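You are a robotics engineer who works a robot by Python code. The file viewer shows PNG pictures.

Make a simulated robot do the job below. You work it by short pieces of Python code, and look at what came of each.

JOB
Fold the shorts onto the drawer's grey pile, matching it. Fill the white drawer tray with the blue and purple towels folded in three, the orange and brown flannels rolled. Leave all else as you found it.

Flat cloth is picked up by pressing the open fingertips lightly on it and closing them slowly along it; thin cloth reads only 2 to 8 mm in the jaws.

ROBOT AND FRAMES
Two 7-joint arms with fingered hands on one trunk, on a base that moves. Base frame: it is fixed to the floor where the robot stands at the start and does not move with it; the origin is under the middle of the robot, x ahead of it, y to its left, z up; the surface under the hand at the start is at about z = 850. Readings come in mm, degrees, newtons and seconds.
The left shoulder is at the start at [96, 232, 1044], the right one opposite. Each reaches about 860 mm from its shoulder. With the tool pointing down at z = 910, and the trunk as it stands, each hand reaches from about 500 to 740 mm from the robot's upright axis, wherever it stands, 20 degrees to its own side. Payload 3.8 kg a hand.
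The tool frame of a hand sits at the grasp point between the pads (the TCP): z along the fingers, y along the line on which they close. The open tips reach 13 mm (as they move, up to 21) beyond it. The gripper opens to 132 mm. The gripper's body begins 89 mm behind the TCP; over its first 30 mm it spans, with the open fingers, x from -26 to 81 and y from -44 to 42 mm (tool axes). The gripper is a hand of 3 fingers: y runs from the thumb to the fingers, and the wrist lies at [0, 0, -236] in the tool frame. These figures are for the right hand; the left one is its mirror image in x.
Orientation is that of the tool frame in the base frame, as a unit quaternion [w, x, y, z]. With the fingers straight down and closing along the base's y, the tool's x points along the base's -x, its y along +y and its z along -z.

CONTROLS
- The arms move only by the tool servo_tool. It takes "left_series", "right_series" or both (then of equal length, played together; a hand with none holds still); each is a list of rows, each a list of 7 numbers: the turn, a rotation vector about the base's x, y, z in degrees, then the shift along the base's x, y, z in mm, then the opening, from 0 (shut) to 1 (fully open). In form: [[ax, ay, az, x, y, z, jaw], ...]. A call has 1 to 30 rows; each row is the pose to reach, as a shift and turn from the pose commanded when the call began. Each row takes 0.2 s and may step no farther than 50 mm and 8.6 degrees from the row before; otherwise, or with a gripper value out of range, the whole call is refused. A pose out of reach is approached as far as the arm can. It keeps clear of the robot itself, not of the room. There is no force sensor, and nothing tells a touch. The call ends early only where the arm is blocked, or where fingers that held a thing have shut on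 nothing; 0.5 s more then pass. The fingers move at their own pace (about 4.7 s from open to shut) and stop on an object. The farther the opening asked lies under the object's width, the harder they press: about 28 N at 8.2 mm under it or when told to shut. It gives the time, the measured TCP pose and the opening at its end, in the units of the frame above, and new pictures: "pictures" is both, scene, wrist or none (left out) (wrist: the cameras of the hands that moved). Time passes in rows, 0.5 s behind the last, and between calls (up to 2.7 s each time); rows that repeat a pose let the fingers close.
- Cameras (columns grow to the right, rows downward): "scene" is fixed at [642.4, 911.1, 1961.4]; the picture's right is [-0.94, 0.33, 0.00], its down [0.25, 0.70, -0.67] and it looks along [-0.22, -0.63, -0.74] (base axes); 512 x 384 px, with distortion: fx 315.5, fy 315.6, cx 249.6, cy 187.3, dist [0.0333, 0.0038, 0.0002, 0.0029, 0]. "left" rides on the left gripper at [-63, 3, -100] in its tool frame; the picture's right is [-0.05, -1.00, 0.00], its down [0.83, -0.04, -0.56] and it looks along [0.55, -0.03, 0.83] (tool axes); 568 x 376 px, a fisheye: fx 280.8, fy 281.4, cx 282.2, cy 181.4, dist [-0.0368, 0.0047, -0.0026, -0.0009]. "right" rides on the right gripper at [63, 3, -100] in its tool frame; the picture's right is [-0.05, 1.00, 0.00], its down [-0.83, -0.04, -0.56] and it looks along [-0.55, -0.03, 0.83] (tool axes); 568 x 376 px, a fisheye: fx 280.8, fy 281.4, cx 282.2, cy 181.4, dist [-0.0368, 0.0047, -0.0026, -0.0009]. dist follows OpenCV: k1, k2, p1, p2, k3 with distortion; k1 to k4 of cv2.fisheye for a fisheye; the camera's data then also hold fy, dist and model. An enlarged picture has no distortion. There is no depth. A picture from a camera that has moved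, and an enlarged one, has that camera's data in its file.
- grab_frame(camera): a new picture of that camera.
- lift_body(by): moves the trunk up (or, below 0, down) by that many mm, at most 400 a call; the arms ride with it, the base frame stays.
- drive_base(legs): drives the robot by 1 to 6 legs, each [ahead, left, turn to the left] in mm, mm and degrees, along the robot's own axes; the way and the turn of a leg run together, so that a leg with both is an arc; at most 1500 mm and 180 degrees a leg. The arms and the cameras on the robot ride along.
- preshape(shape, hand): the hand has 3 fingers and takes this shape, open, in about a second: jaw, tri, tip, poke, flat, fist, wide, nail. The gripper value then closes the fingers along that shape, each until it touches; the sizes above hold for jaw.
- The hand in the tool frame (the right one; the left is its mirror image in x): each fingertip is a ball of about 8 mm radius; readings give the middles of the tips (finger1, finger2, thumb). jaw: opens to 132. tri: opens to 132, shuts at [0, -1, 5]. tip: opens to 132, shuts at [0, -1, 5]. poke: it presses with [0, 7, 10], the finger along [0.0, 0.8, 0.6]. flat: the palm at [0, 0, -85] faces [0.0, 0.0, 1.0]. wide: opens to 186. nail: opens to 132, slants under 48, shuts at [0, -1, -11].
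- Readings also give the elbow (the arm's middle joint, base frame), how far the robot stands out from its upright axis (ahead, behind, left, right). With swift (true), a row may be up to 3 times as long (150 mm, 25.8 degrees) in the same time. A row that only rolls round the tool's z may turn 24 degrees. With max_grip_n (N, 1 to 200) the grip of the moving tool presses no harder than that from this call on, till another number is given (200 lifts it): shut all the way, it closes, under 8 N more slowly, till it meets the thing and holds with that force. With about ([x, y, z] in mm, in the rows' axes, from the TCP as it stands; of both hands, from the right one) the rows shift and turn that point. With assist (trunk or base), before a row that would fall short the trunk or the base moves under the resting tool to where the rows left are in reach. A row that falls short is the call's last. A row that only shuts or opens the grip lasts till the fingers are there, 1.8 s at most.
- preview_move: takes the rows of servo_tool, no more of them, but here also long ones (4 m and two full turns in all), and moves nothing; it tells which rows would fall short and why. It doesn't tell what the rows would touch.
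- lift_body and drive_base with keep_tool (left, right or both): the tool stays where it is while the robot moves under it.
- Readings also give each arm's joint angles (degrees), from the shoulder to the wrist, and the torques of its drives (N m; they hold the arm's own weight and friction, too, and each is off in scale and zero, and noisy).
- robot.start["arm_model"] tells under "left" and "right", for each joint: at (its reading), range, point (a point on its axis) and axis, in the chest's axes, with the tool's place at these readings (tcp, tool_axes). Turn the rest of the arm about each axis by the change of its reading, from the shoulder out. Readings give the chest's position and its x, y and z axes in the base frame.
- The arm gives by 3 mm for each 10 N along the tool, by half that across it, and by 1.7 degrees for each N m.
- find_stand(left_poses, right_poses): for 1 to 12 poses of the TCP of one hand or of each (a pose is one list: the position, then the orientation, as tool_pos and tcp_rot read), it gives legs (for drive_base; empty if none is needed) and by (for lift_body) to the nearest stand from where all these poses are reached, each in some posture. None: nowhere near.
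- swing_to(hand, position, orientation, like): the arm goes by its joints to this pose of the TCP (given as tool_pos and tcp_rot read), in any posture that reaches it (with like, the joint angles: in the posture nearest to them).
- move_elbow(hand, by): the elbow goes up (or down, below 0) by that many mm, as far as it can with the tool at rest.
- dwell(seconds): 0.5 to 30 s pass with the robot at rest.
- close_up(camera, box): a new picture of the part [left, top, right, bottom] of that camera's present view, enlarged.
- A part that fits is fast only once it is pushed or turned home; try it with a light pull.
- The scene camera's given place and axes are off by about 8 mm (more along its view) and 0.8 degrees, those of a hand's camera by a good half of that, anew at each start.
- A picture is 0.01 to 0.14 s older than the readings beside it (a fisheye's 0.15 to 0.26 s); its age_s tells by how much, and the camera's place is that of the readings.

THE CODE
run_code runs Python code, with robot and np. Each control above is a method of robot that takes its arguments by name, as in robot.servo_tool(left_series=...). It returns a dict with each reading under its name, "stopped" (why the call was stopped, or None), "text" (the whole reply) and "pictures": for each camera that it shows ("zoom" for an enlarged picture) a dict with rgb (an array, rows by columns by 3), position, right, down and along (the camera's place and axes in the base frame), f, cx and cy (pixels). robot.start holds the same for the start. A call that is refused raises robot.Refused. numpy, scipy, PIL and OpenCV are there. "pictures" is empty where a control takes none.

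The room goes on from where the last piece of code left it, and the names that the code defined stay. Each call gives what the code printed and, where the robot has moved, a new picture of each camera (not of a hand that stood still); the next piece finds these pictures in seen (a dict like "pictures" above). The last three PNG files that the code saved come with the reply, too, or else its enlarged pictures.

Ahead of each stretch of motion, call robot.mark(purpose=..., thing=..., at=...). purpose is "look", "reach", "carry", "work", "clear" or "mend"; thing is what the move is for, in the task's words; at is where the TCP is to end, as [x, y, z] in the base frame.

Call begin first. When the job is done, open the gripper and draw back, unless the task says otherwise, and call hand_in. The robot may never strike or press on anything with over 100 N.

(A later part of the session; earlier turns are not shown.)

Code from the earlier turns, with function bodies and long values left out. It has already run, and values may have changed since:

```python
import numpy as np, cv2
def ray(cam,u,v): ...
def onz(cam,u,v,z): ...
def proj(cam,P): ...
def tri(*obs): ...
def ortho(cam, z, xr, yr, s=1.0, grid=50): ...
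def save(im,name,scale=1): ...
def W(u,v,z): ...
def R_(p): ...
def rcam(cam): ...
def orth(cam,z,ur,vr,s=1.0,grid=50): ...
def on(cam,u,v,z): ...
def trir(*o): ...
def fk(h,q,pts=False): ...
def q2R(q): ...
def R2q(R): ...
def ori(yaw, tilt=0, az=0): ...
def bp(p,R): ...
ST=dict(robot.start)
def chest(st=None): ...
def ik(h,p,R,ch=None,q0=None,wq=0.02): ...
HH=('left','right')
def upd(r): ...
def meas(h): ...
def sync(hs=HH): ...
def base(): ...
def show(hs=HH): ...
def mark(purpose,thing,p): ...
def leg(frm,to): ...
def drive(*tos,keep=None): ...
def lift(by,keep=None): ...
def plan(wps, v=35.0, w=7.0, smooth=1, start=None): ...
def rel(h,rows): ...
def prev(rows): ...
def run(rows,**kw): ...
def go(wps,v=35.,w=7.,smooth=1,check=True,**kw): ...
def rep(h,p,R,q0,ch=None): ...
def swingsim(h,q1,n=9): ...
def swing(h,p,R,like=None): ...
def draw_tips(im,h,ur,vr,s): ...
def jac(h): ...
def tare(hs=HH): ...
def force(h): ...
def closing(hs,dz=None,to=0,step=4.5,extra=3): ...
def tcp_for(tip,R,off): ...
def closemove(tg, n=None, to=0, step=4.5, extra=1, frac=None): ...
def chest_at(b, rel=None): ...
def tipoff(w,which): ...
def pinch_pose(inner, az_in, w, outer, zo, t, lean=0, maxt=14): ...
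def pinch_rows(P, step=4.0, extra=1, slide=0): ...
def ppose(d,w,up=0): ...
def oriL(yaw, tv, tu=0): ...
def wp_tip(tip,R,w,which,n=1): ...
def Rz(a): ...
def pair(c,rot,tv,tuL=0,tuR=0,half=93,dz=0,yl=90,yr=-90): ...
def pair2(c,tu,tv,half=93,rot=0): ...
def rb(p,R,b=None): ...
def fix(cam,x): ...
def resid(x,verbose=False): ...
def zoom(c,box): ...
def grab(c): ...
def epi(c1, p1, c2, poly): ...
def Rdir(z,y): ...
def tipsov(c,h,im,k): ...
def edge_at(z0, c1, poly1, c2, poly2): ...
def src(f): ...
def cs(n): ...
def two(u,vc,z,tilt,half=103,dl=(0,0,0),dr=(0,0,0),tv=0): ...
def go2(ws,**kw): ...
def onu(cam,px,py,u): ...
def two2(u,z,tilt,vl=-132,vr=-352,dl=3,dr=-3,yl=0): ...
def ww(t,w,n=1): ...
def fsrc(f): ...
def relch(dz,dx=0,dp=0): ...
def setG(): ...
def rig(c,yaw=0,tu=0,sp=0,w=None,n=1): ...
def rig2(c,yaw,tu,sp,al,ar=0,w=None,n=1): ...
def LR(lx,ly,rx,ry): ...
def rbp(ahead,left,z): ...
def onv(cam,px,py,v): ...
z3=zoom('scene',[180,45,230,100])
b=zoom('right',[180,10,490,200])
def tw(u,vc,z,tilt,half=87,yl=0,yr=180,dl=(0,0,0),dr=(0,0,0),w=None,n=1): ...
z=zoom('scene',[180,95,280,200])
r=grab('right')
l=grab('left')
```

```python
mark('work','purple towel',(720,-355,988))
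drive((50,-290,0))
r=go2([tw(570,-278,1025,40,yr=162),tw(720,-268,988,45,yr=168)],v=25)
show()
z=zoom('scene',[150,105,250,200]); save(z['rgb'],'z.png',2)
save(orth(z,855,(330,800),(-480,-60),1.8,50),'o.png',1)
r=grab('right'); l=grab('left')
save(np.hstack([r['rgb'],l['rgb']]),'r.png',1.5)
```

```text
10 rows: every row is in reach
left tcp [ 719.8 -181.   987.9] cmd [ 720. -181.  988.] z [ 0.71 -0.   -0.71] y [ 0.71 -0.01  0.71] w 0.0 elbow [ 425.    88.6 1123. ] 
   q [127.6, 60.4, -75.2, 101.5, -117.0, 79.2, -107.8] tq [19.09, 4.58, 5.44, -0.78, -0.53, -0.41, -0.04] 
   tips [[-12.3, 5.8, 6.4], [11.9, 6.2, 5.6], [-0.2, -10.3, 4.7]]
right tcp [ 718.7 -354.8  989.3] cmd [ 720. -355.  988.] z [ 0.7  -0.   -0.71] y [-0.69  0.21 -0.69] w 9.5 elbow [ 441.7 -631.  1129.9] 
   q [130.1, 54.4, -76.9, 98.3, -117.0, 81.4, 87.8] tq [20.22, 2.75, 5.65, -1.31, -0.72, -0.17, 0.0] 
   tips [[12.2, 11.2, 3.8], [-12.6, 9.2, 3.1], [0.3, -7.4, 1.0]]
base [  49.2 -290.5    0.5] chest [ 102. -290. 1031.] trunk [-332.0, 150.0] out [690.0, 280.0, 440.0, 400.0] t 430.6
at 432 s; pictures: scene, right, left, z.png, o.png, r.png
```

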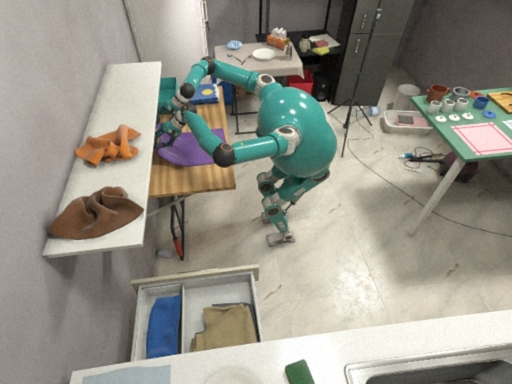

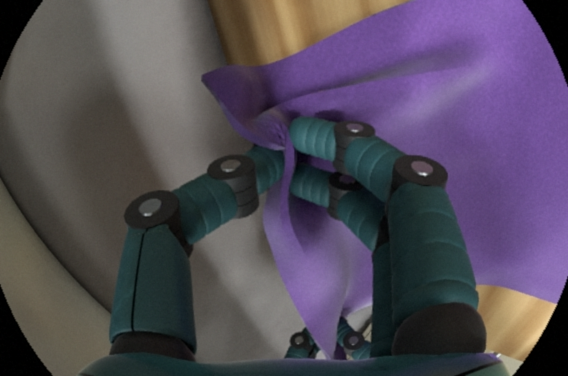

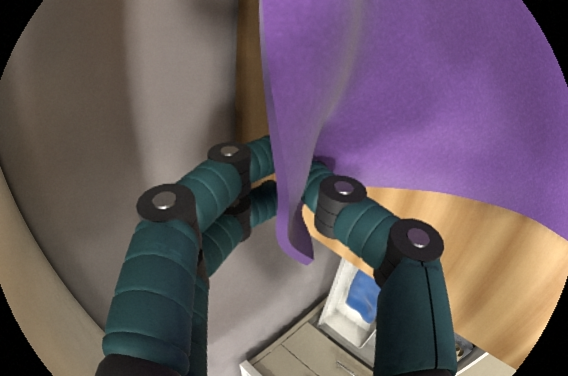

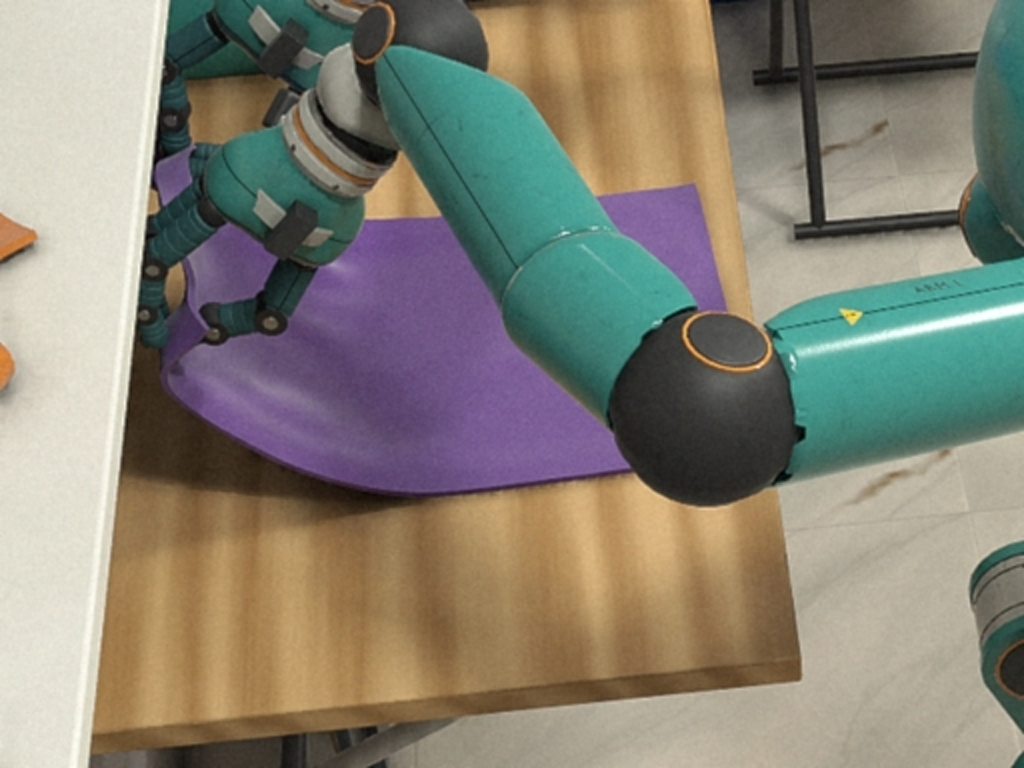

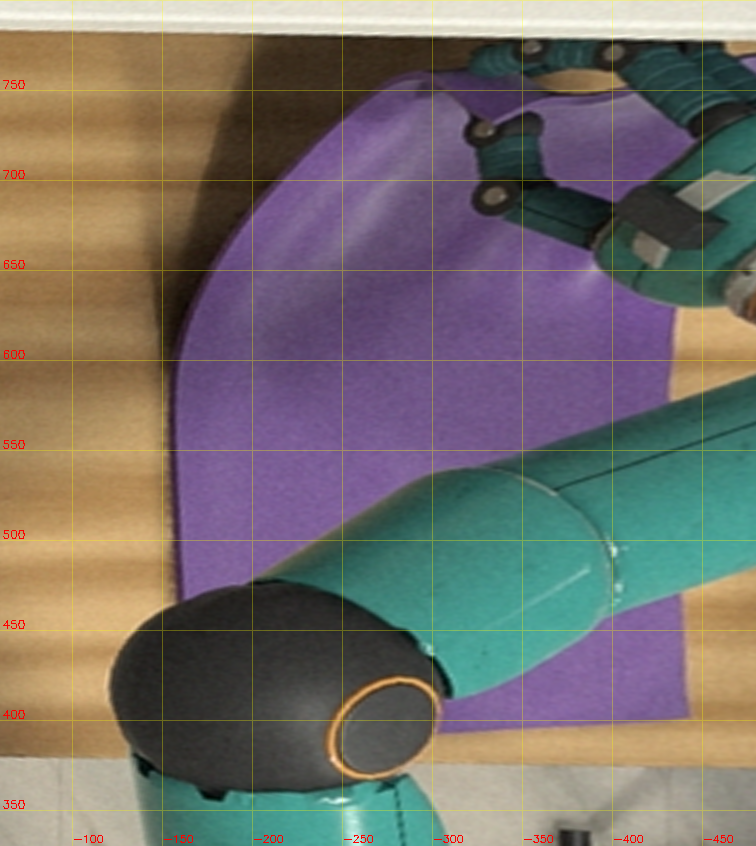

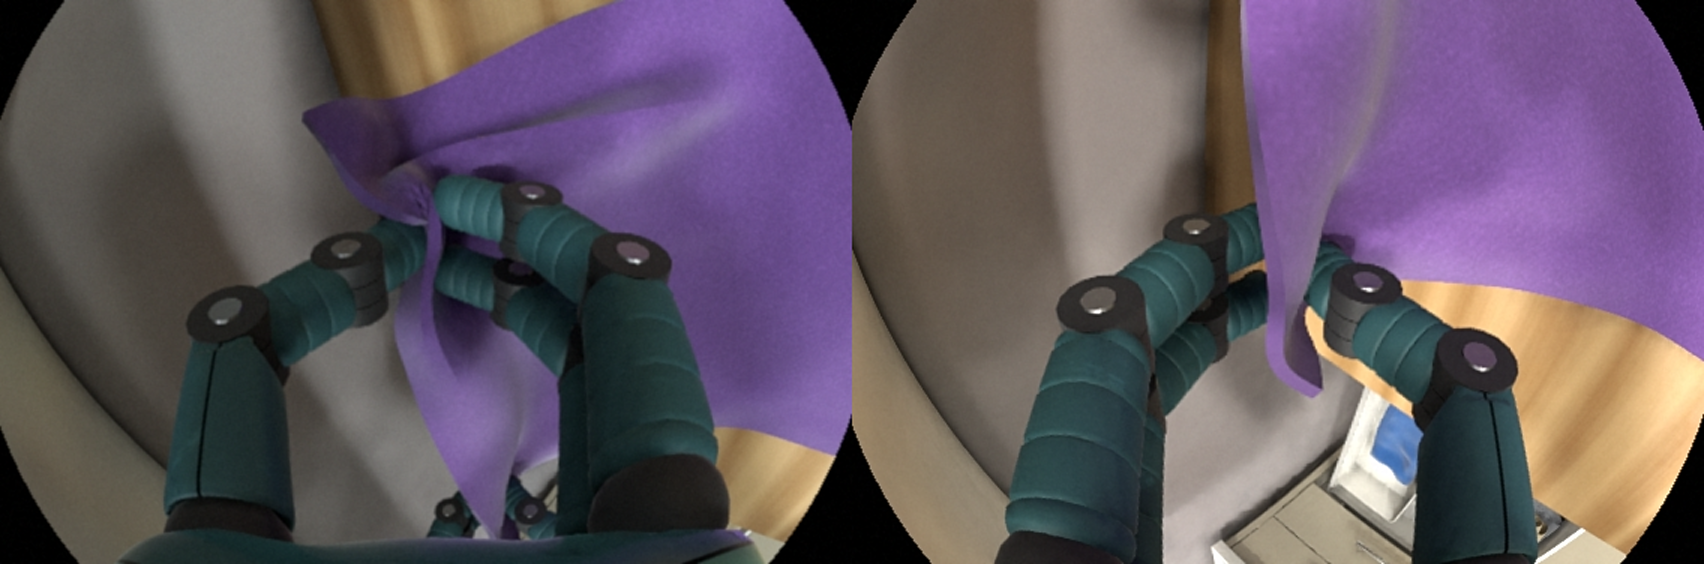

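```python
mark('work','purple towel',(595,-364,902))
def t3(u,z,tilt=45,d=10,half=88,w=None,n=1): return tw(u,-276,z,tilt,half=half,yr=170,dl=(d/2,0,0),dr=(-d/2,0,0),w=w,n=n)
r=go2([t3(735,987,d=16),t3(712,985,d=10),t3(685,978,d=4),t3(648,966,d=0),t3(615,938,d=-4),t3(595,902,d=-6)],v=14)
show()
z=zoom('scene',[160,110,240,185]); save(z['rgb'],'z.png',2)
save(orth(z,855,(370,740),(-490,-120),2,50),'o.png',1)
r=grab('right'); l=grab('left')
save(np.hstack([r['rgb'],l['rgb']]),'r.png',1.5)
```

```text
17 rows: every row is in reach
left tcp [ 591.9 -187.8  902.2] cmd [ 592. -188.  902.] z [ 0.71  0.   -0.71] y [ 0.71 -0.    0.71] w 0.0 elbow [ 419.1  109.6 1097. ] 
   q [121.4, 63.4, -78.5, 131.7, -126.4, 88.9, -82.7] tq [16.19, 3.64, 4.99, -0.92, -0.48, -0.24, -0.07] 
   tips [[-12.3, 5.8, 6.4], [11.9, 6.2, 5.6], [-0.2, -10.3, 4.7]]
right tcp [ 597.2 -364.   903.6] cmd [ 598. -364.  902.] z [ 0.71 -0.   -0.71] y [-0.7   0.17 -0.7 ] w 9.5 elbow [ 436.2 -660.6 1104.9] 
   q [124.4, 58.9, -80.9, 128.4, -125.4, 89.4, 109.9] tq [16.99, 2.62, 4.89, -1.47, -0.62, 0.22, -0.12] 
   tips [[12.2, 11.2, 3.8], [-12.6, 9.2, 3.1], [0.3, -7.4, 1.0]]
base [  49.2 -290.5    0.5] chest [ 102. -290. 1031.] trunk [-332.0, 150.0] out [560.0, 280.0, 460.0, 430.0] t 435.6
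at 436 s; pictures: scene, right, left, z.png, o.png, r.png
```

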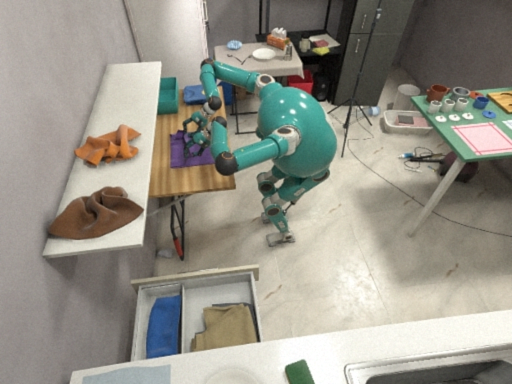

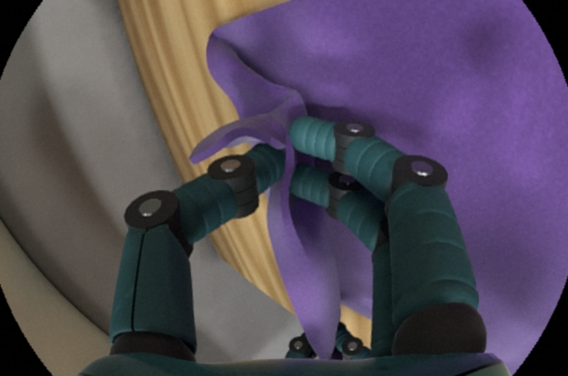

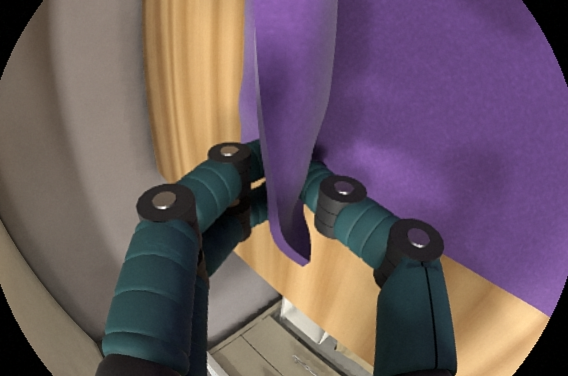

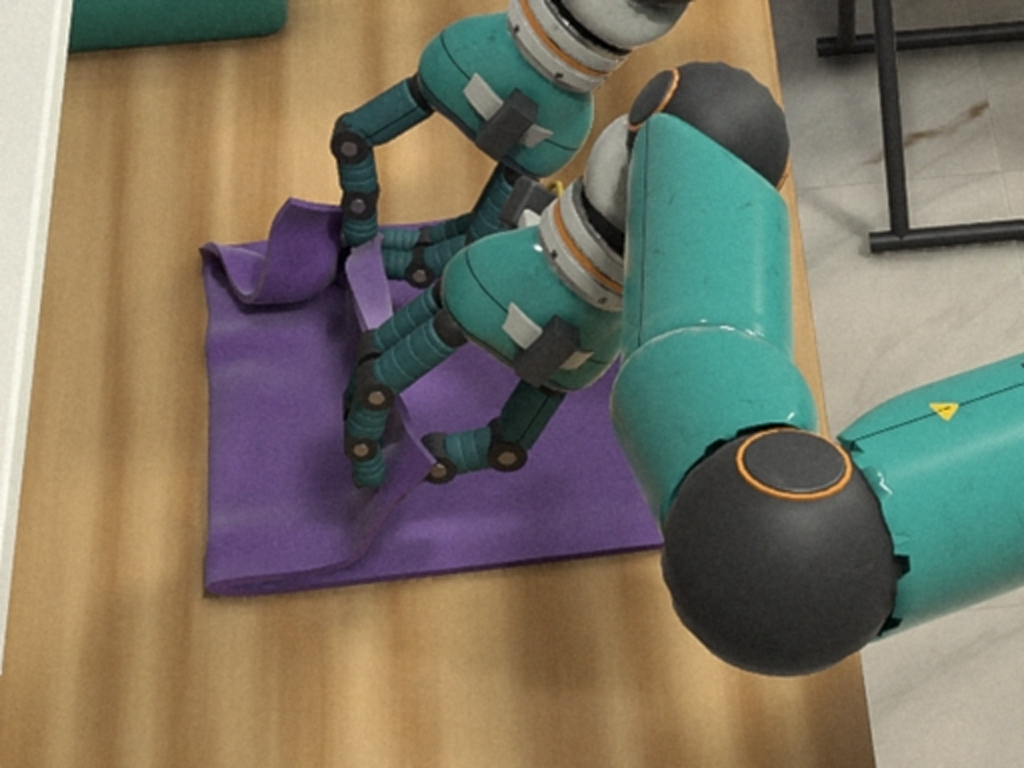

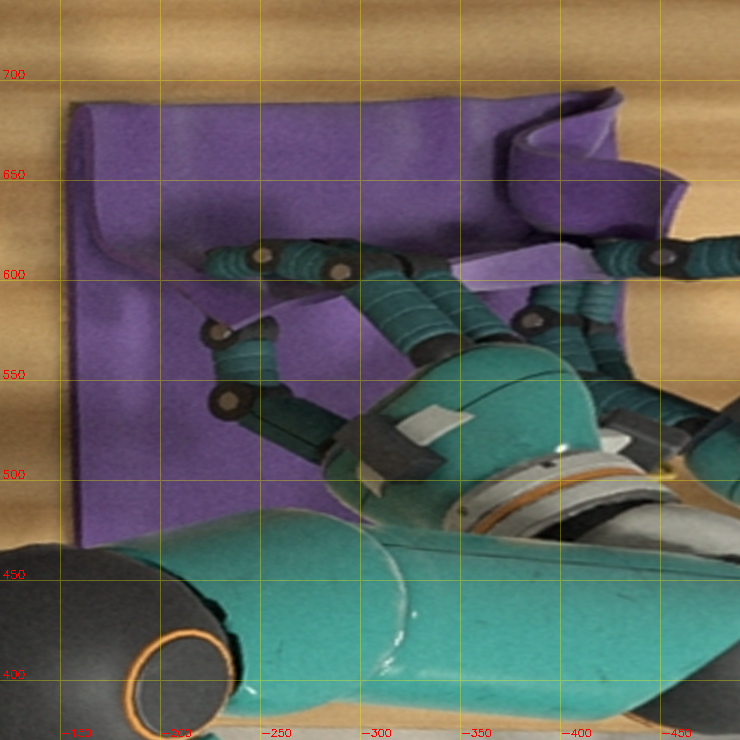

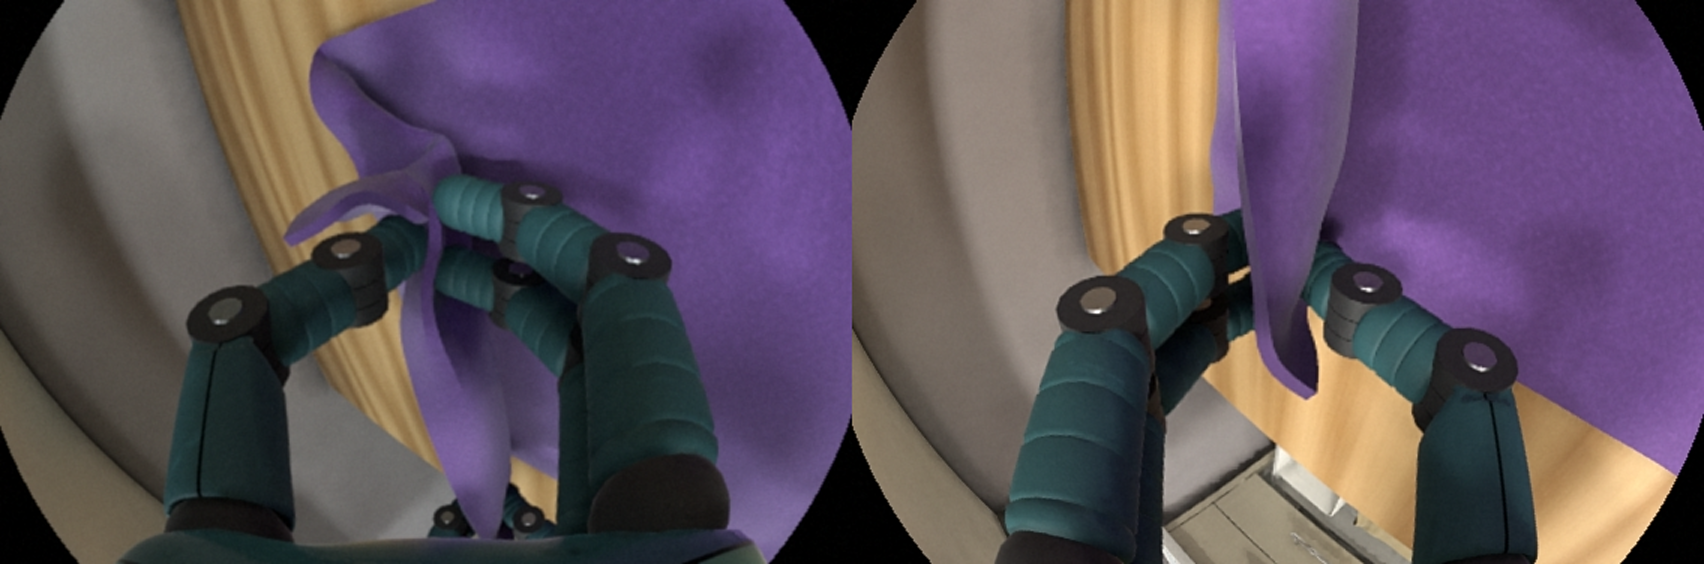

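```python
mark('work','purple towel',(560,-366,895))
r=go2([tw(560,-277,895,45,half=89,yr=160,dl=(-2,0,0),dr=(2,0,0))],v=8)
z=zoom('scene',[160,110,240,185]); save(z['rgb'],'z.png',2)
save(orth(z,855,(370,740),(-490,-120),2,50),'o.png',1)
```

```text
5 rows: every row is in reach
at 438 s; pictures: scene, right, left, z.png, o.png
```

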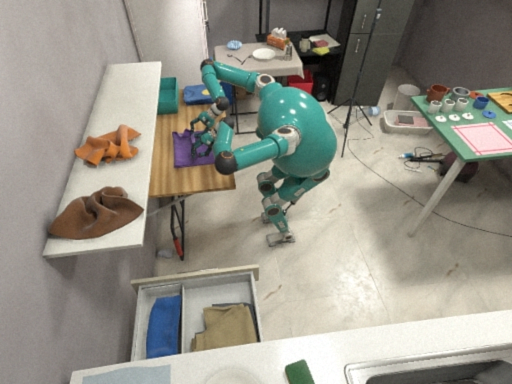

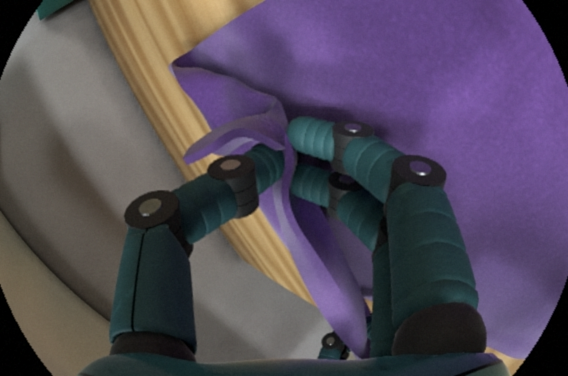

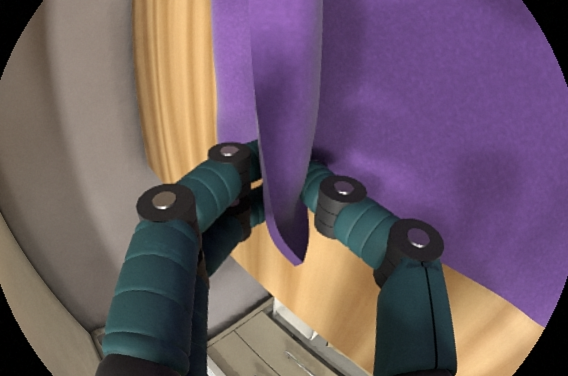

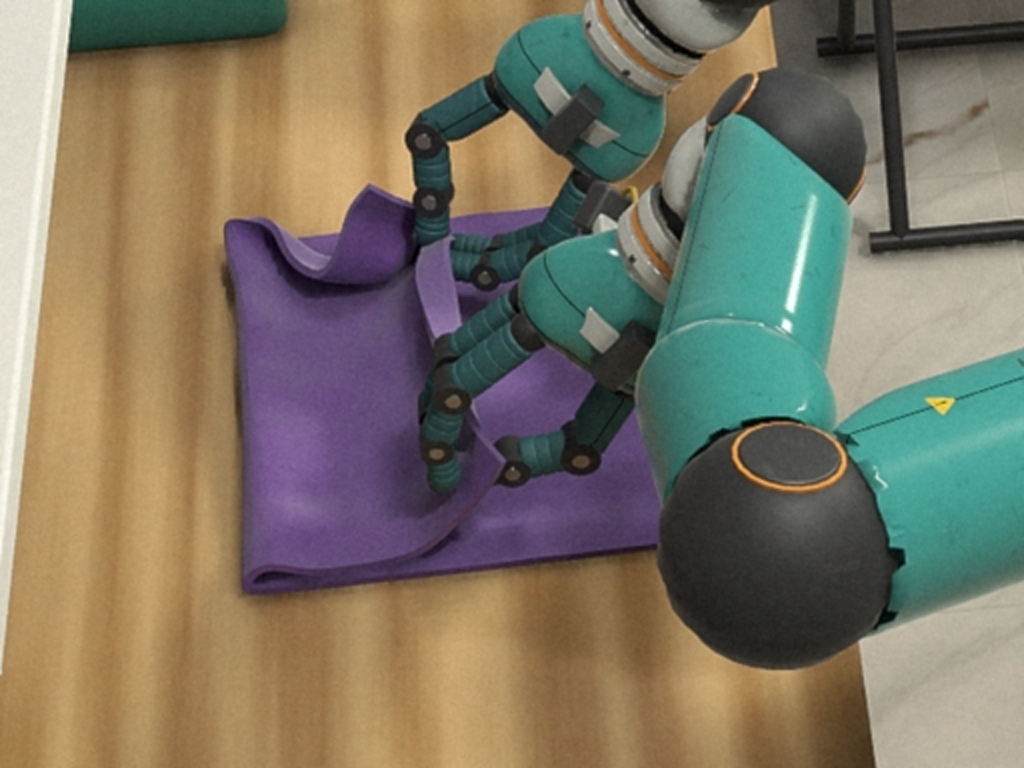

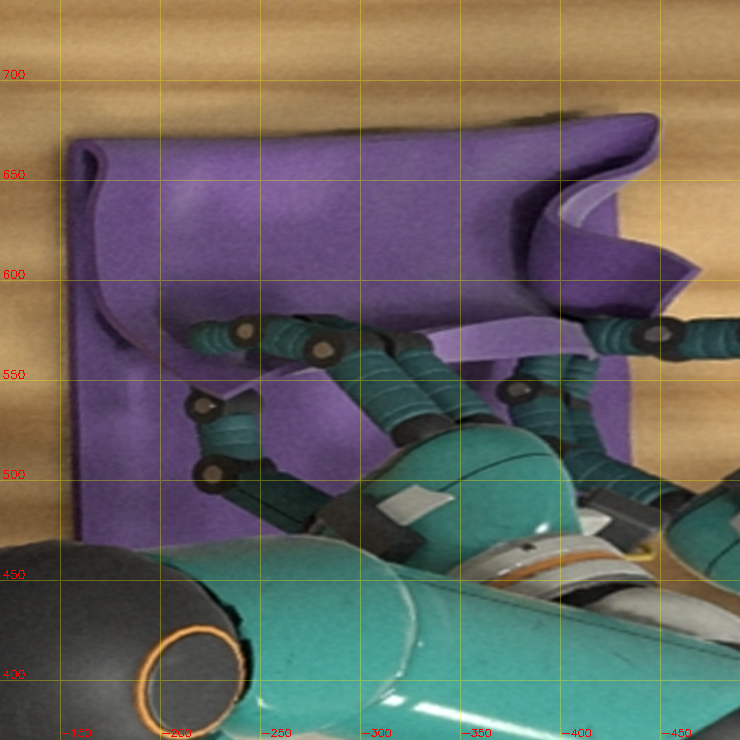

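```python
mark('clear','purple towel',(546,-368,886))
go({'left':[((557,-187,893),ori(0,40,0),14,3),wp_tip(np.array([567,-186,886.]),ori(0,18,0),30,'fingers',3)],
    'right':[((561,-367,893),ori(163,40,0),20,3),wp_tip(np.array([570,-372,889.]),ori(170,18,0),30,'thumb',3)]},v=10)
show()
z=zoom('scene',[160,110,240,185]); save(z['rgb'],'z.png',2)
r=grab('right'); l=grab('left')
save(np.hstack([r['rgb'],l['rgb']]),'r.png',1.5)
```

```text
7 rows: every row is in reach
left tcp [ 542.5 -186.5  883.7] cmd [ 543.6 -186.   883.5] z [ 0.31 -0.   -0.95] y [0.95 0.   0.31] w 30.0 elbow [ 417.8  109.5 1103.1] 
   q [122.1, 63.4, -73.4, 121.8, -95.2, 88.3, -94.0] tq [16.4, 2.67, 4.74, -0.32, -0.25, -0.18, -0.08] 
   tips [[-13.0, 23.7, 5.4], [11.9, 22.7, 5.2], [0.2, -23.8, 3.3]]
right tcp [ 545.5 -368.1  887.4] cmd [ 546.3 -367.8  885.5] z [ 0.3   0.   -0.95] y [-0.94  0.17 -0.3 ] w 30.5 elbow [ 432.9 -664.1 1108.9] 
   q [124.3, 59.6, -74.8, 119.0, -94.3, 88.7, 97.8] tq [17.53, 1.92, 5.14, -1.2, -0.23, 0.07, -0.08] 
   tips [[11.2, 23.2, 5.6], [-12.1, 22.9, 5.0], [-0.6, -23.7, 4.2]]
base [  49.2 -290.5    0.5] chest [ 102. -290. 1032.] trunk [-332.0, 150.0] out [540.0, 280.0, 460.0, 440.0] t 439.6
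at 440 s; pictures: scene, right, left, z.png, r.png
```

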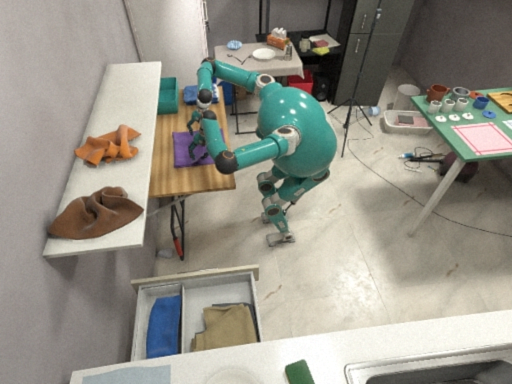

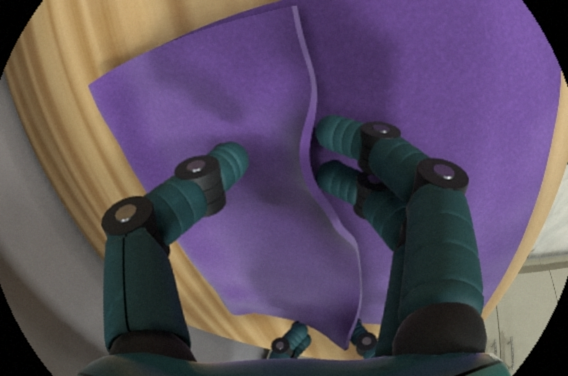

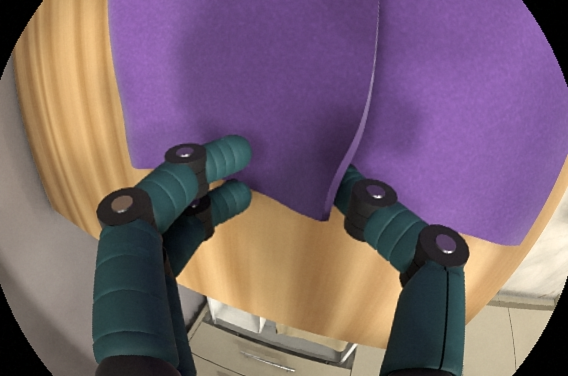

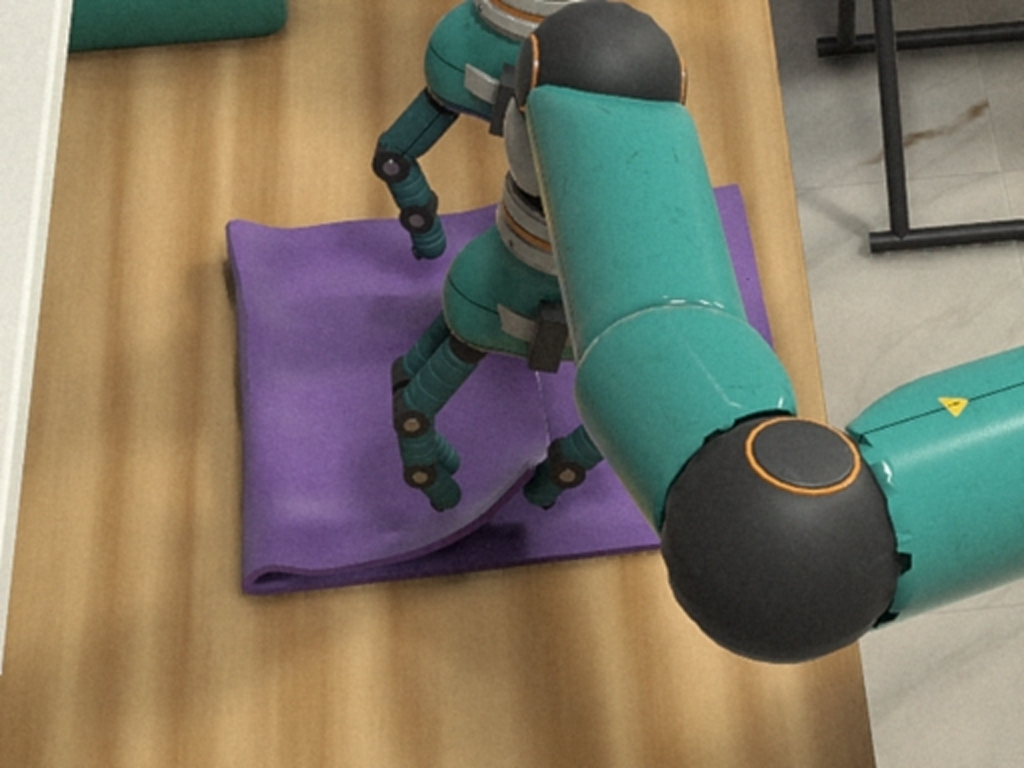

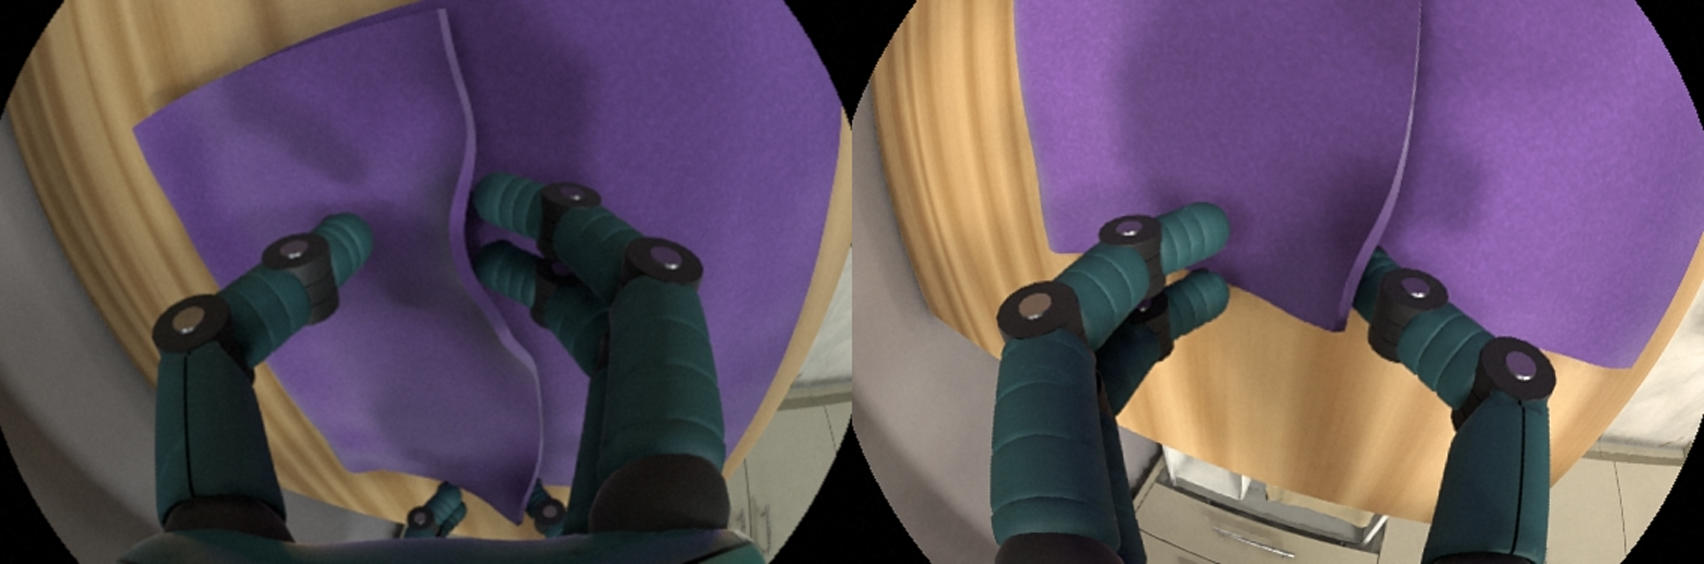

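```python
print('Lnear',on(l,(1632-852)/1.5,368/1.5,855),'Rnear',on(z,737/2,184/2,855),'apex',on(r,134/1.5,129/1.5,862),'E1',on(r,443/1.5,10/1.5,862))
mark('reach','purple towel',(440,-405,905))
go({'left':[((520,-186,881),ori(0,10,0),34,3),((497,-186,882),ori(0,6,0),40,2),((470,-188,905),ori(0,4,0),50,2)],
    'right':[((523,-368,884),ori(175,10,0),34,3),((500,-370,885),ori(180,6,0),40,2),((475,-385,908),ori(195,4,0),50,2)]},v=14)
go({'left':[((455,-189,905),None,50),((435,-190,900),ori(0,3,0),50)],
    'right':[((458,-400,908),ori(278,3,0),50),((440,-410,903),ori(0,3,0),50)]},v=20,w=17,swift=True)
show()
r=grab('right'); l=grab('left')
save(np.hstack([r['rgb'],l['rgb']]),'r.png',1.5)
o=np.hstack([orth(l,855,(360,700),(-300,-130),2.4,20),orth(r,855,(360,700),(-470,-300),2.4,20)]); save(o,'o.png',1)
```

```text
Lnear [ 394.1 -164.3  855. ] Rnear [ 404.7 -439.7  855. ] apex [ 699.5 -427.7  862. ] E1 [ 532.4 -430.   862. ]
8 rows: every row is in reach
10 rows: every row is in reach
left tcp [ 433.8 -190.2  900.5] cmd [ 435. -190.  900.] z [ 0.06  0.   -1.  ] y [ 1.   -0.    0.06] w 48.5 elbow [ 415.3  108.2 1120. ] 
   q [125.5, 63.9, -69.5, 129.4, -74.8, 91.8, -85.7] tq [14.88, 3.86, 5.28, -0.86, 0.03, -0.33, -0.09] 
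   tips [[-12.7, 32.5, 4.5], [12.4, 31.9, 5.3], [0.0, -34.4, 4.9]]
right tcp [ 439.3 -410.2  904. ] cmd [ 440. -410.  903.] z [ 0.05 -0.   -1.  ] y [1.   0.01 0.05] w 49.2 elbow [ 417.9 -702.5 1078.1] 
   q [114.0, 65.0, -55.7, 129.9, -76.2, 100.6, -87.3] tq [14.91, 1.83, 4.39, -1.24, 0.0, 0.07, -0.02] 
   tips [[11.7, 32.7, 5.3], [-12.5, 33.9, 4.7], [-1.0, -34.3, 4.5]]
base [  49.2 -290.5    0.5] chest [ 102. -290. 1032.] trunk [-332.0, 150.0] out [450.0, 280.0, 460.0, 480.0] t 444.3
at 444 s; pictures: scene, right, left, r.png, o.png
```

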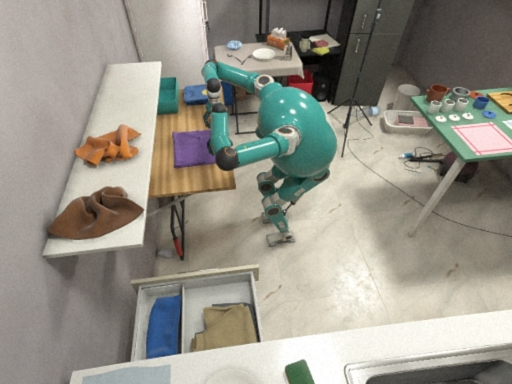

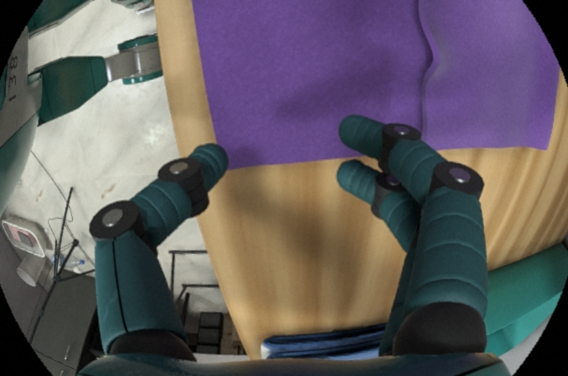

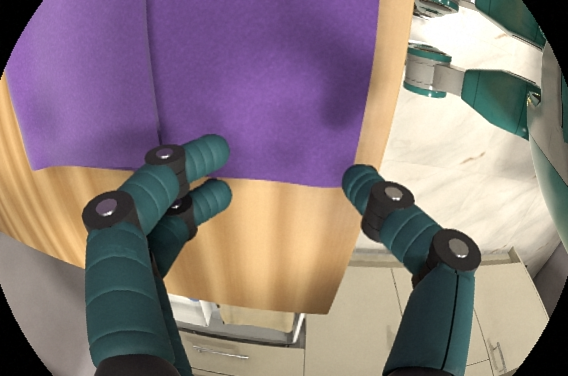

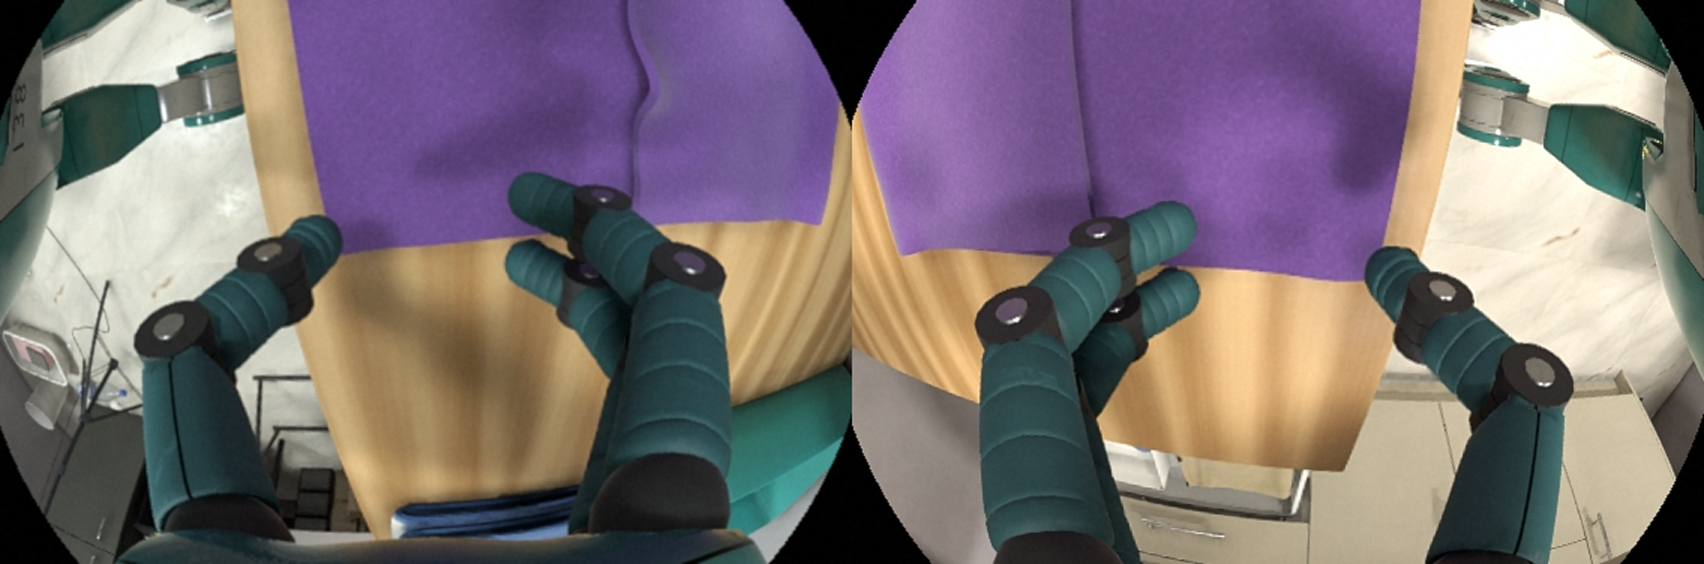

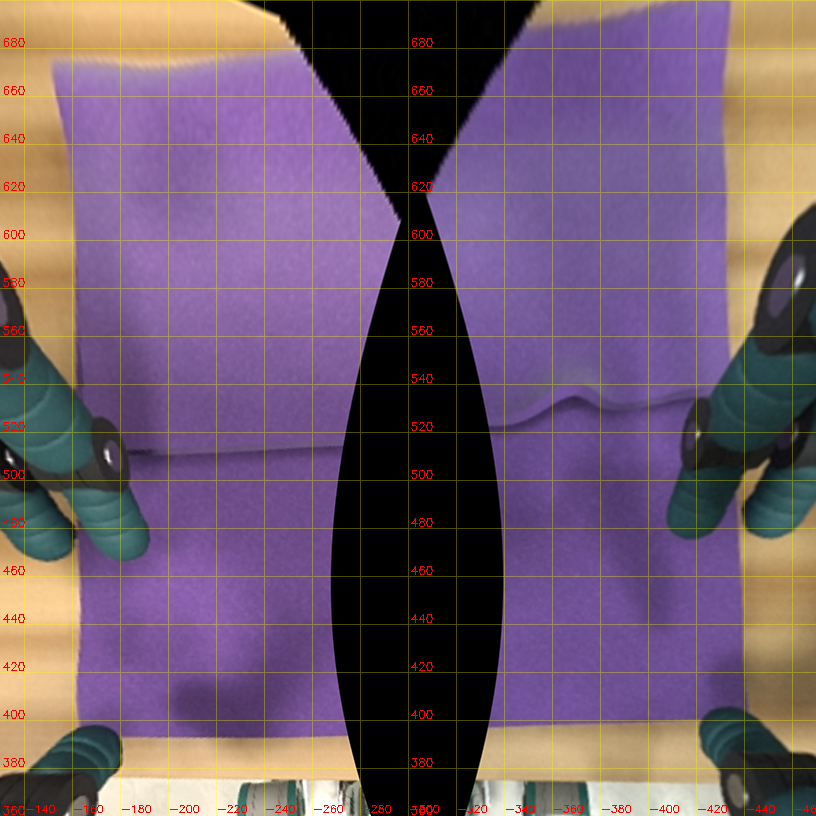

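```python
P={'left':dict(inner=(449,-193),az_in=0,outer='thumb',zo=857.0,t=3,lean=0,slide=0.0,wend=6,maxt=4),
   'right':dict(inner=(456,-409),az_in=1,outer='thumb',zo=859.5,t=3,lean=0,slide=0.0,wend=6,maxt=4)}
mark('reach','purple towel',(423,-410,865))
go({h:[ppose(P[h],50,14),ppose(P[h],50,0)+(3,)] for h in HH},v=14)
show()
r=grab('right'); l=grab('left')
save(np.hstack([r['rgb'],l['rgb']]),'r.png',1.3)
```

```text
6 rows: every row is in reach
left tcp [ 414.3 -192.9  864.5] cmd [ 415.8 -193.   862.5] z [ 0.05 -0.   -1.  ] y [ 1.   -0.    0.05] w 49.0 elbow [ 420.7  105.8 1101. ] 
   q [121.6, 62.7, -71.3, 134.2, -79.5, 88.8, -81.1] tq [13.71, 2.75, 3.78, -0.41, 0.08, -0.34, -0.1] 
   tips [[-11.9, 32.5, 5.4], [12.2, 32.7, 4.0], [0.0, -34.4, 4.9]]
right tcp [ 421.9 -409.2  867.5] cmd [ 422.8 -409.6  865. ] z [ 0.05 -0.   -1.  ] y [1.   0.02 0.05] w 49.5 elbow [ 418.1 -704.7 1057.9] 
   q [109.8, 64.4, -57.6, 134.7, -80.7, 97.9, -84.6] tq [13.62, 2.24, 3.82, -0.47, -0.01, -0.31, 0.0] 
   tips [[11.7, 32.7, 5.3], [-12.5, 33.9, 4.7], [-1.0, -34.3, 4.5]]
base [  49.2 -290.5    0.5] chest [ 101. -290. 1032.] trunk [-332.0, 150.0] out [440.0, 280.0, 450.0, 480.0] t 445.9
at 446 s; pictures: scene, right, left, r.png
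```

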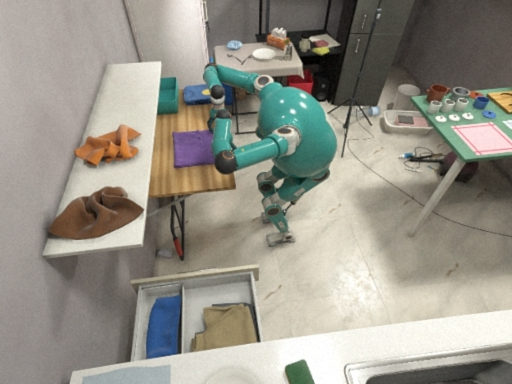

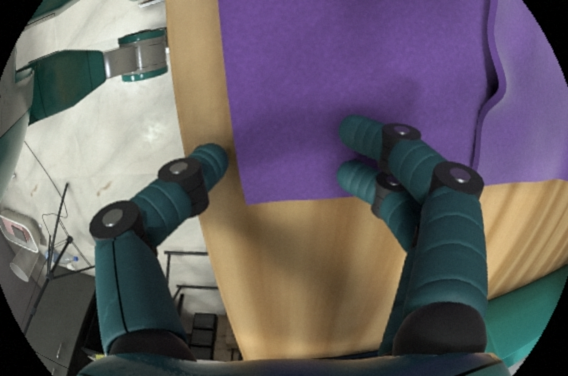

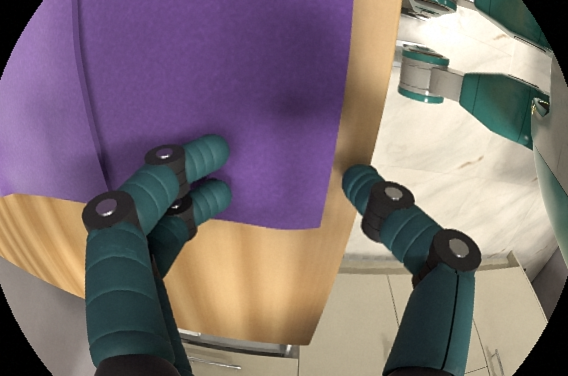

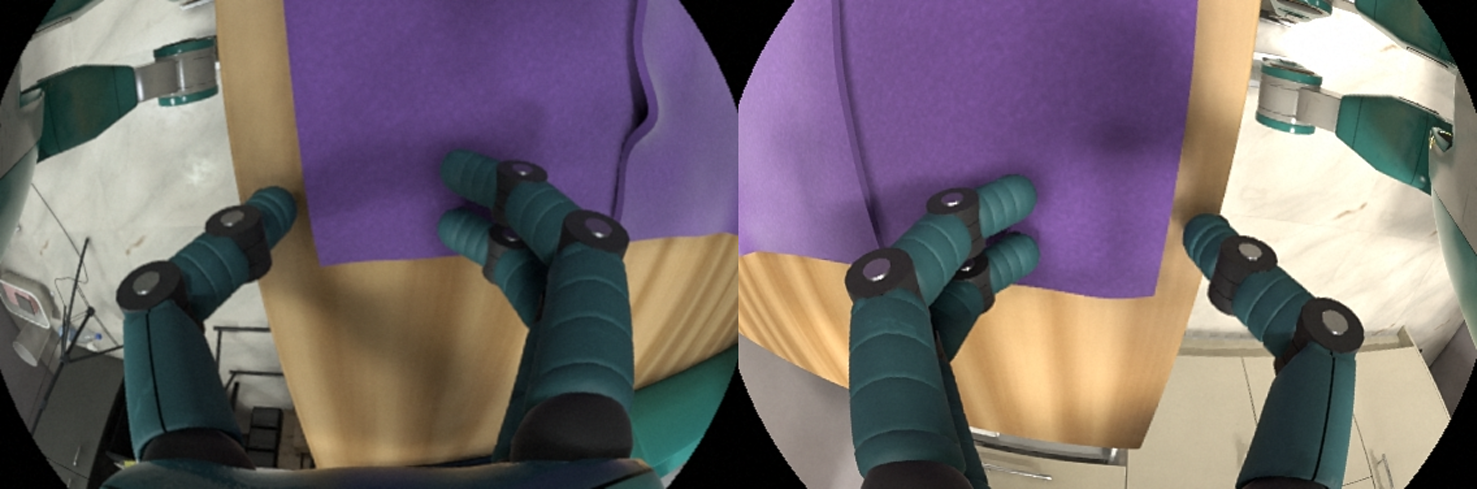

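```python
mark('reach','purple towel',(445,-409,865))
run(pinch_rows(P,step=4.5,extra=2))
print([ST[h+'_grip_width'] for h in HH],[ST[h+'_fingertips'] for h in HH])
b=zoom('right',[170,50,400,280]); c=zoom('left',[170,50,400,280]); save(np.hstack([b['rgb'],c['rgb']]),'b.png',1.3)
```

```text
[11.0, 14.0] [[[-12.8, 10.1, 4.1], [11.6, 9.7, 3.4], [0.5, -10.1, 1.9]], [[11.6, 11.3, 3.0], [-11.5, 9.7, 2.8], [0.5, -8.2, 0.7]]]
at 449 s; pictures: scene, right, left, b.png
```

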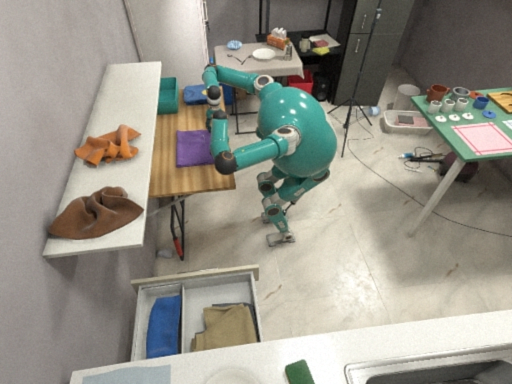

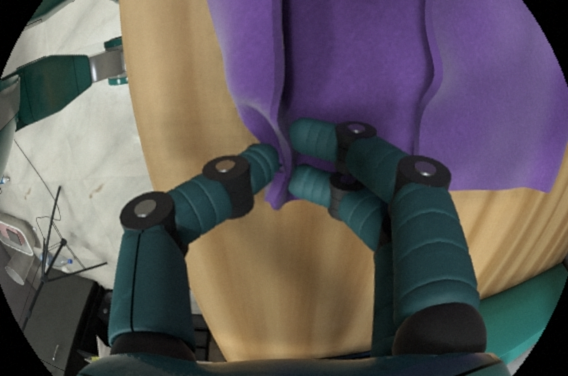

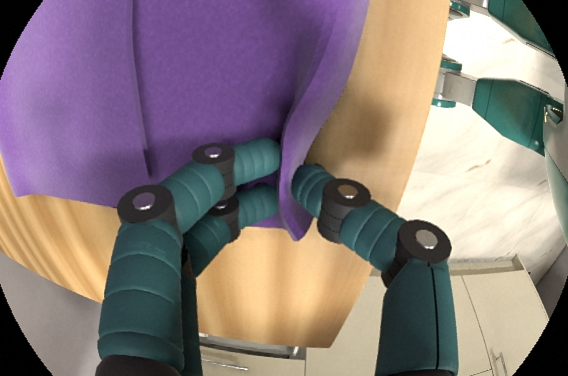

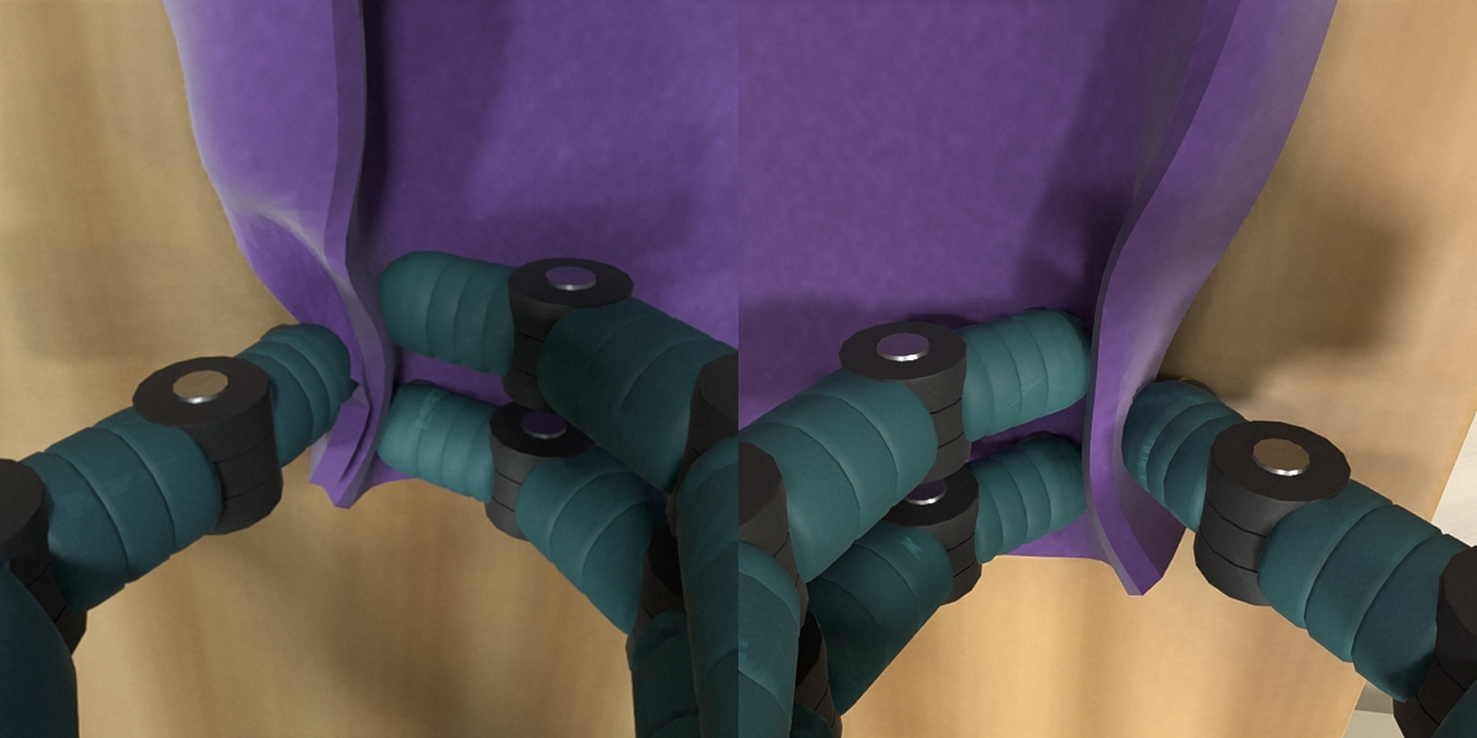

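```python
mark('work','purple towel',(617,-404,888))
def t4(u,z,tilt,dv=0,w=None,n=1): return (np.array([u-4,-192+dv,z-2.]),ori(0,tilt,0),w,n),(np.array([u+4,-409+dv,z+1.]),ori(0,tilt,0),w,n)
r=go2([t4(450,893,4),t4(480,922,4,1),t4(520,937,3,2),t4(558,935,0,3),t4(592,917,-3,4),t4(612,888,-4,5)],v=14)
show()
z=zoom('scene',[160,110,240,185]); save(z['rgb'],'z.png',2)
r=grab('right'); l=grab('left')
save(np.hstack([r['rgb'],l['rgb']]),'r.png',1.5)
```

```text
19 rows: every row is in reach
left tcp [ 607.1 -187.2  886.6] cmd [ 608. -187.  886.] z [-0.07  0.   -1.  ] y [ 1.    0.   -0.07] w 8.2 elbow [ 448.    53.1 1090. ] 
   q [122.1, 51.9, -73.4, 84.0, -78.4, 97.5, -120.1] tq [18.76, 5.98, 5.31, 0.27, 0.06, -0.3, -0.05] 
   tips [[-12.8, 10.1, 4.1], [11.6, 9.7, 3.4], [0.3, -9.3, 3.2]]
right tcp [ 615.9 -404.2  890.6] cmd [ 616. -404.  889.] z [-0.07  0.   -1.  ] y [ 1.    0.   -0.07] w 12.0 elbow [ 450.3 -637.5 1079. ] 
   q [119.2, 53.0, -68.6, 83.0, -80.9, 100.5, -121.9] tq [19.92, 2.89, 5.17, 0.12, -0.03, -0.06, 0.06] 
   tips [[11.6, 9.8, 2.9], [-11.5, 9.7, 2.8], [0.3, -9.5, 1.7]]
base [  49.2 -290.5    0.5] chest [ 102. -290. 1032.] trunk [-332.0, 150.0] out [630.0, 280.0, 400.0, 420.0] t 453.3
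at 454 s; pictures: scene, right, left, z.png, r.png
```

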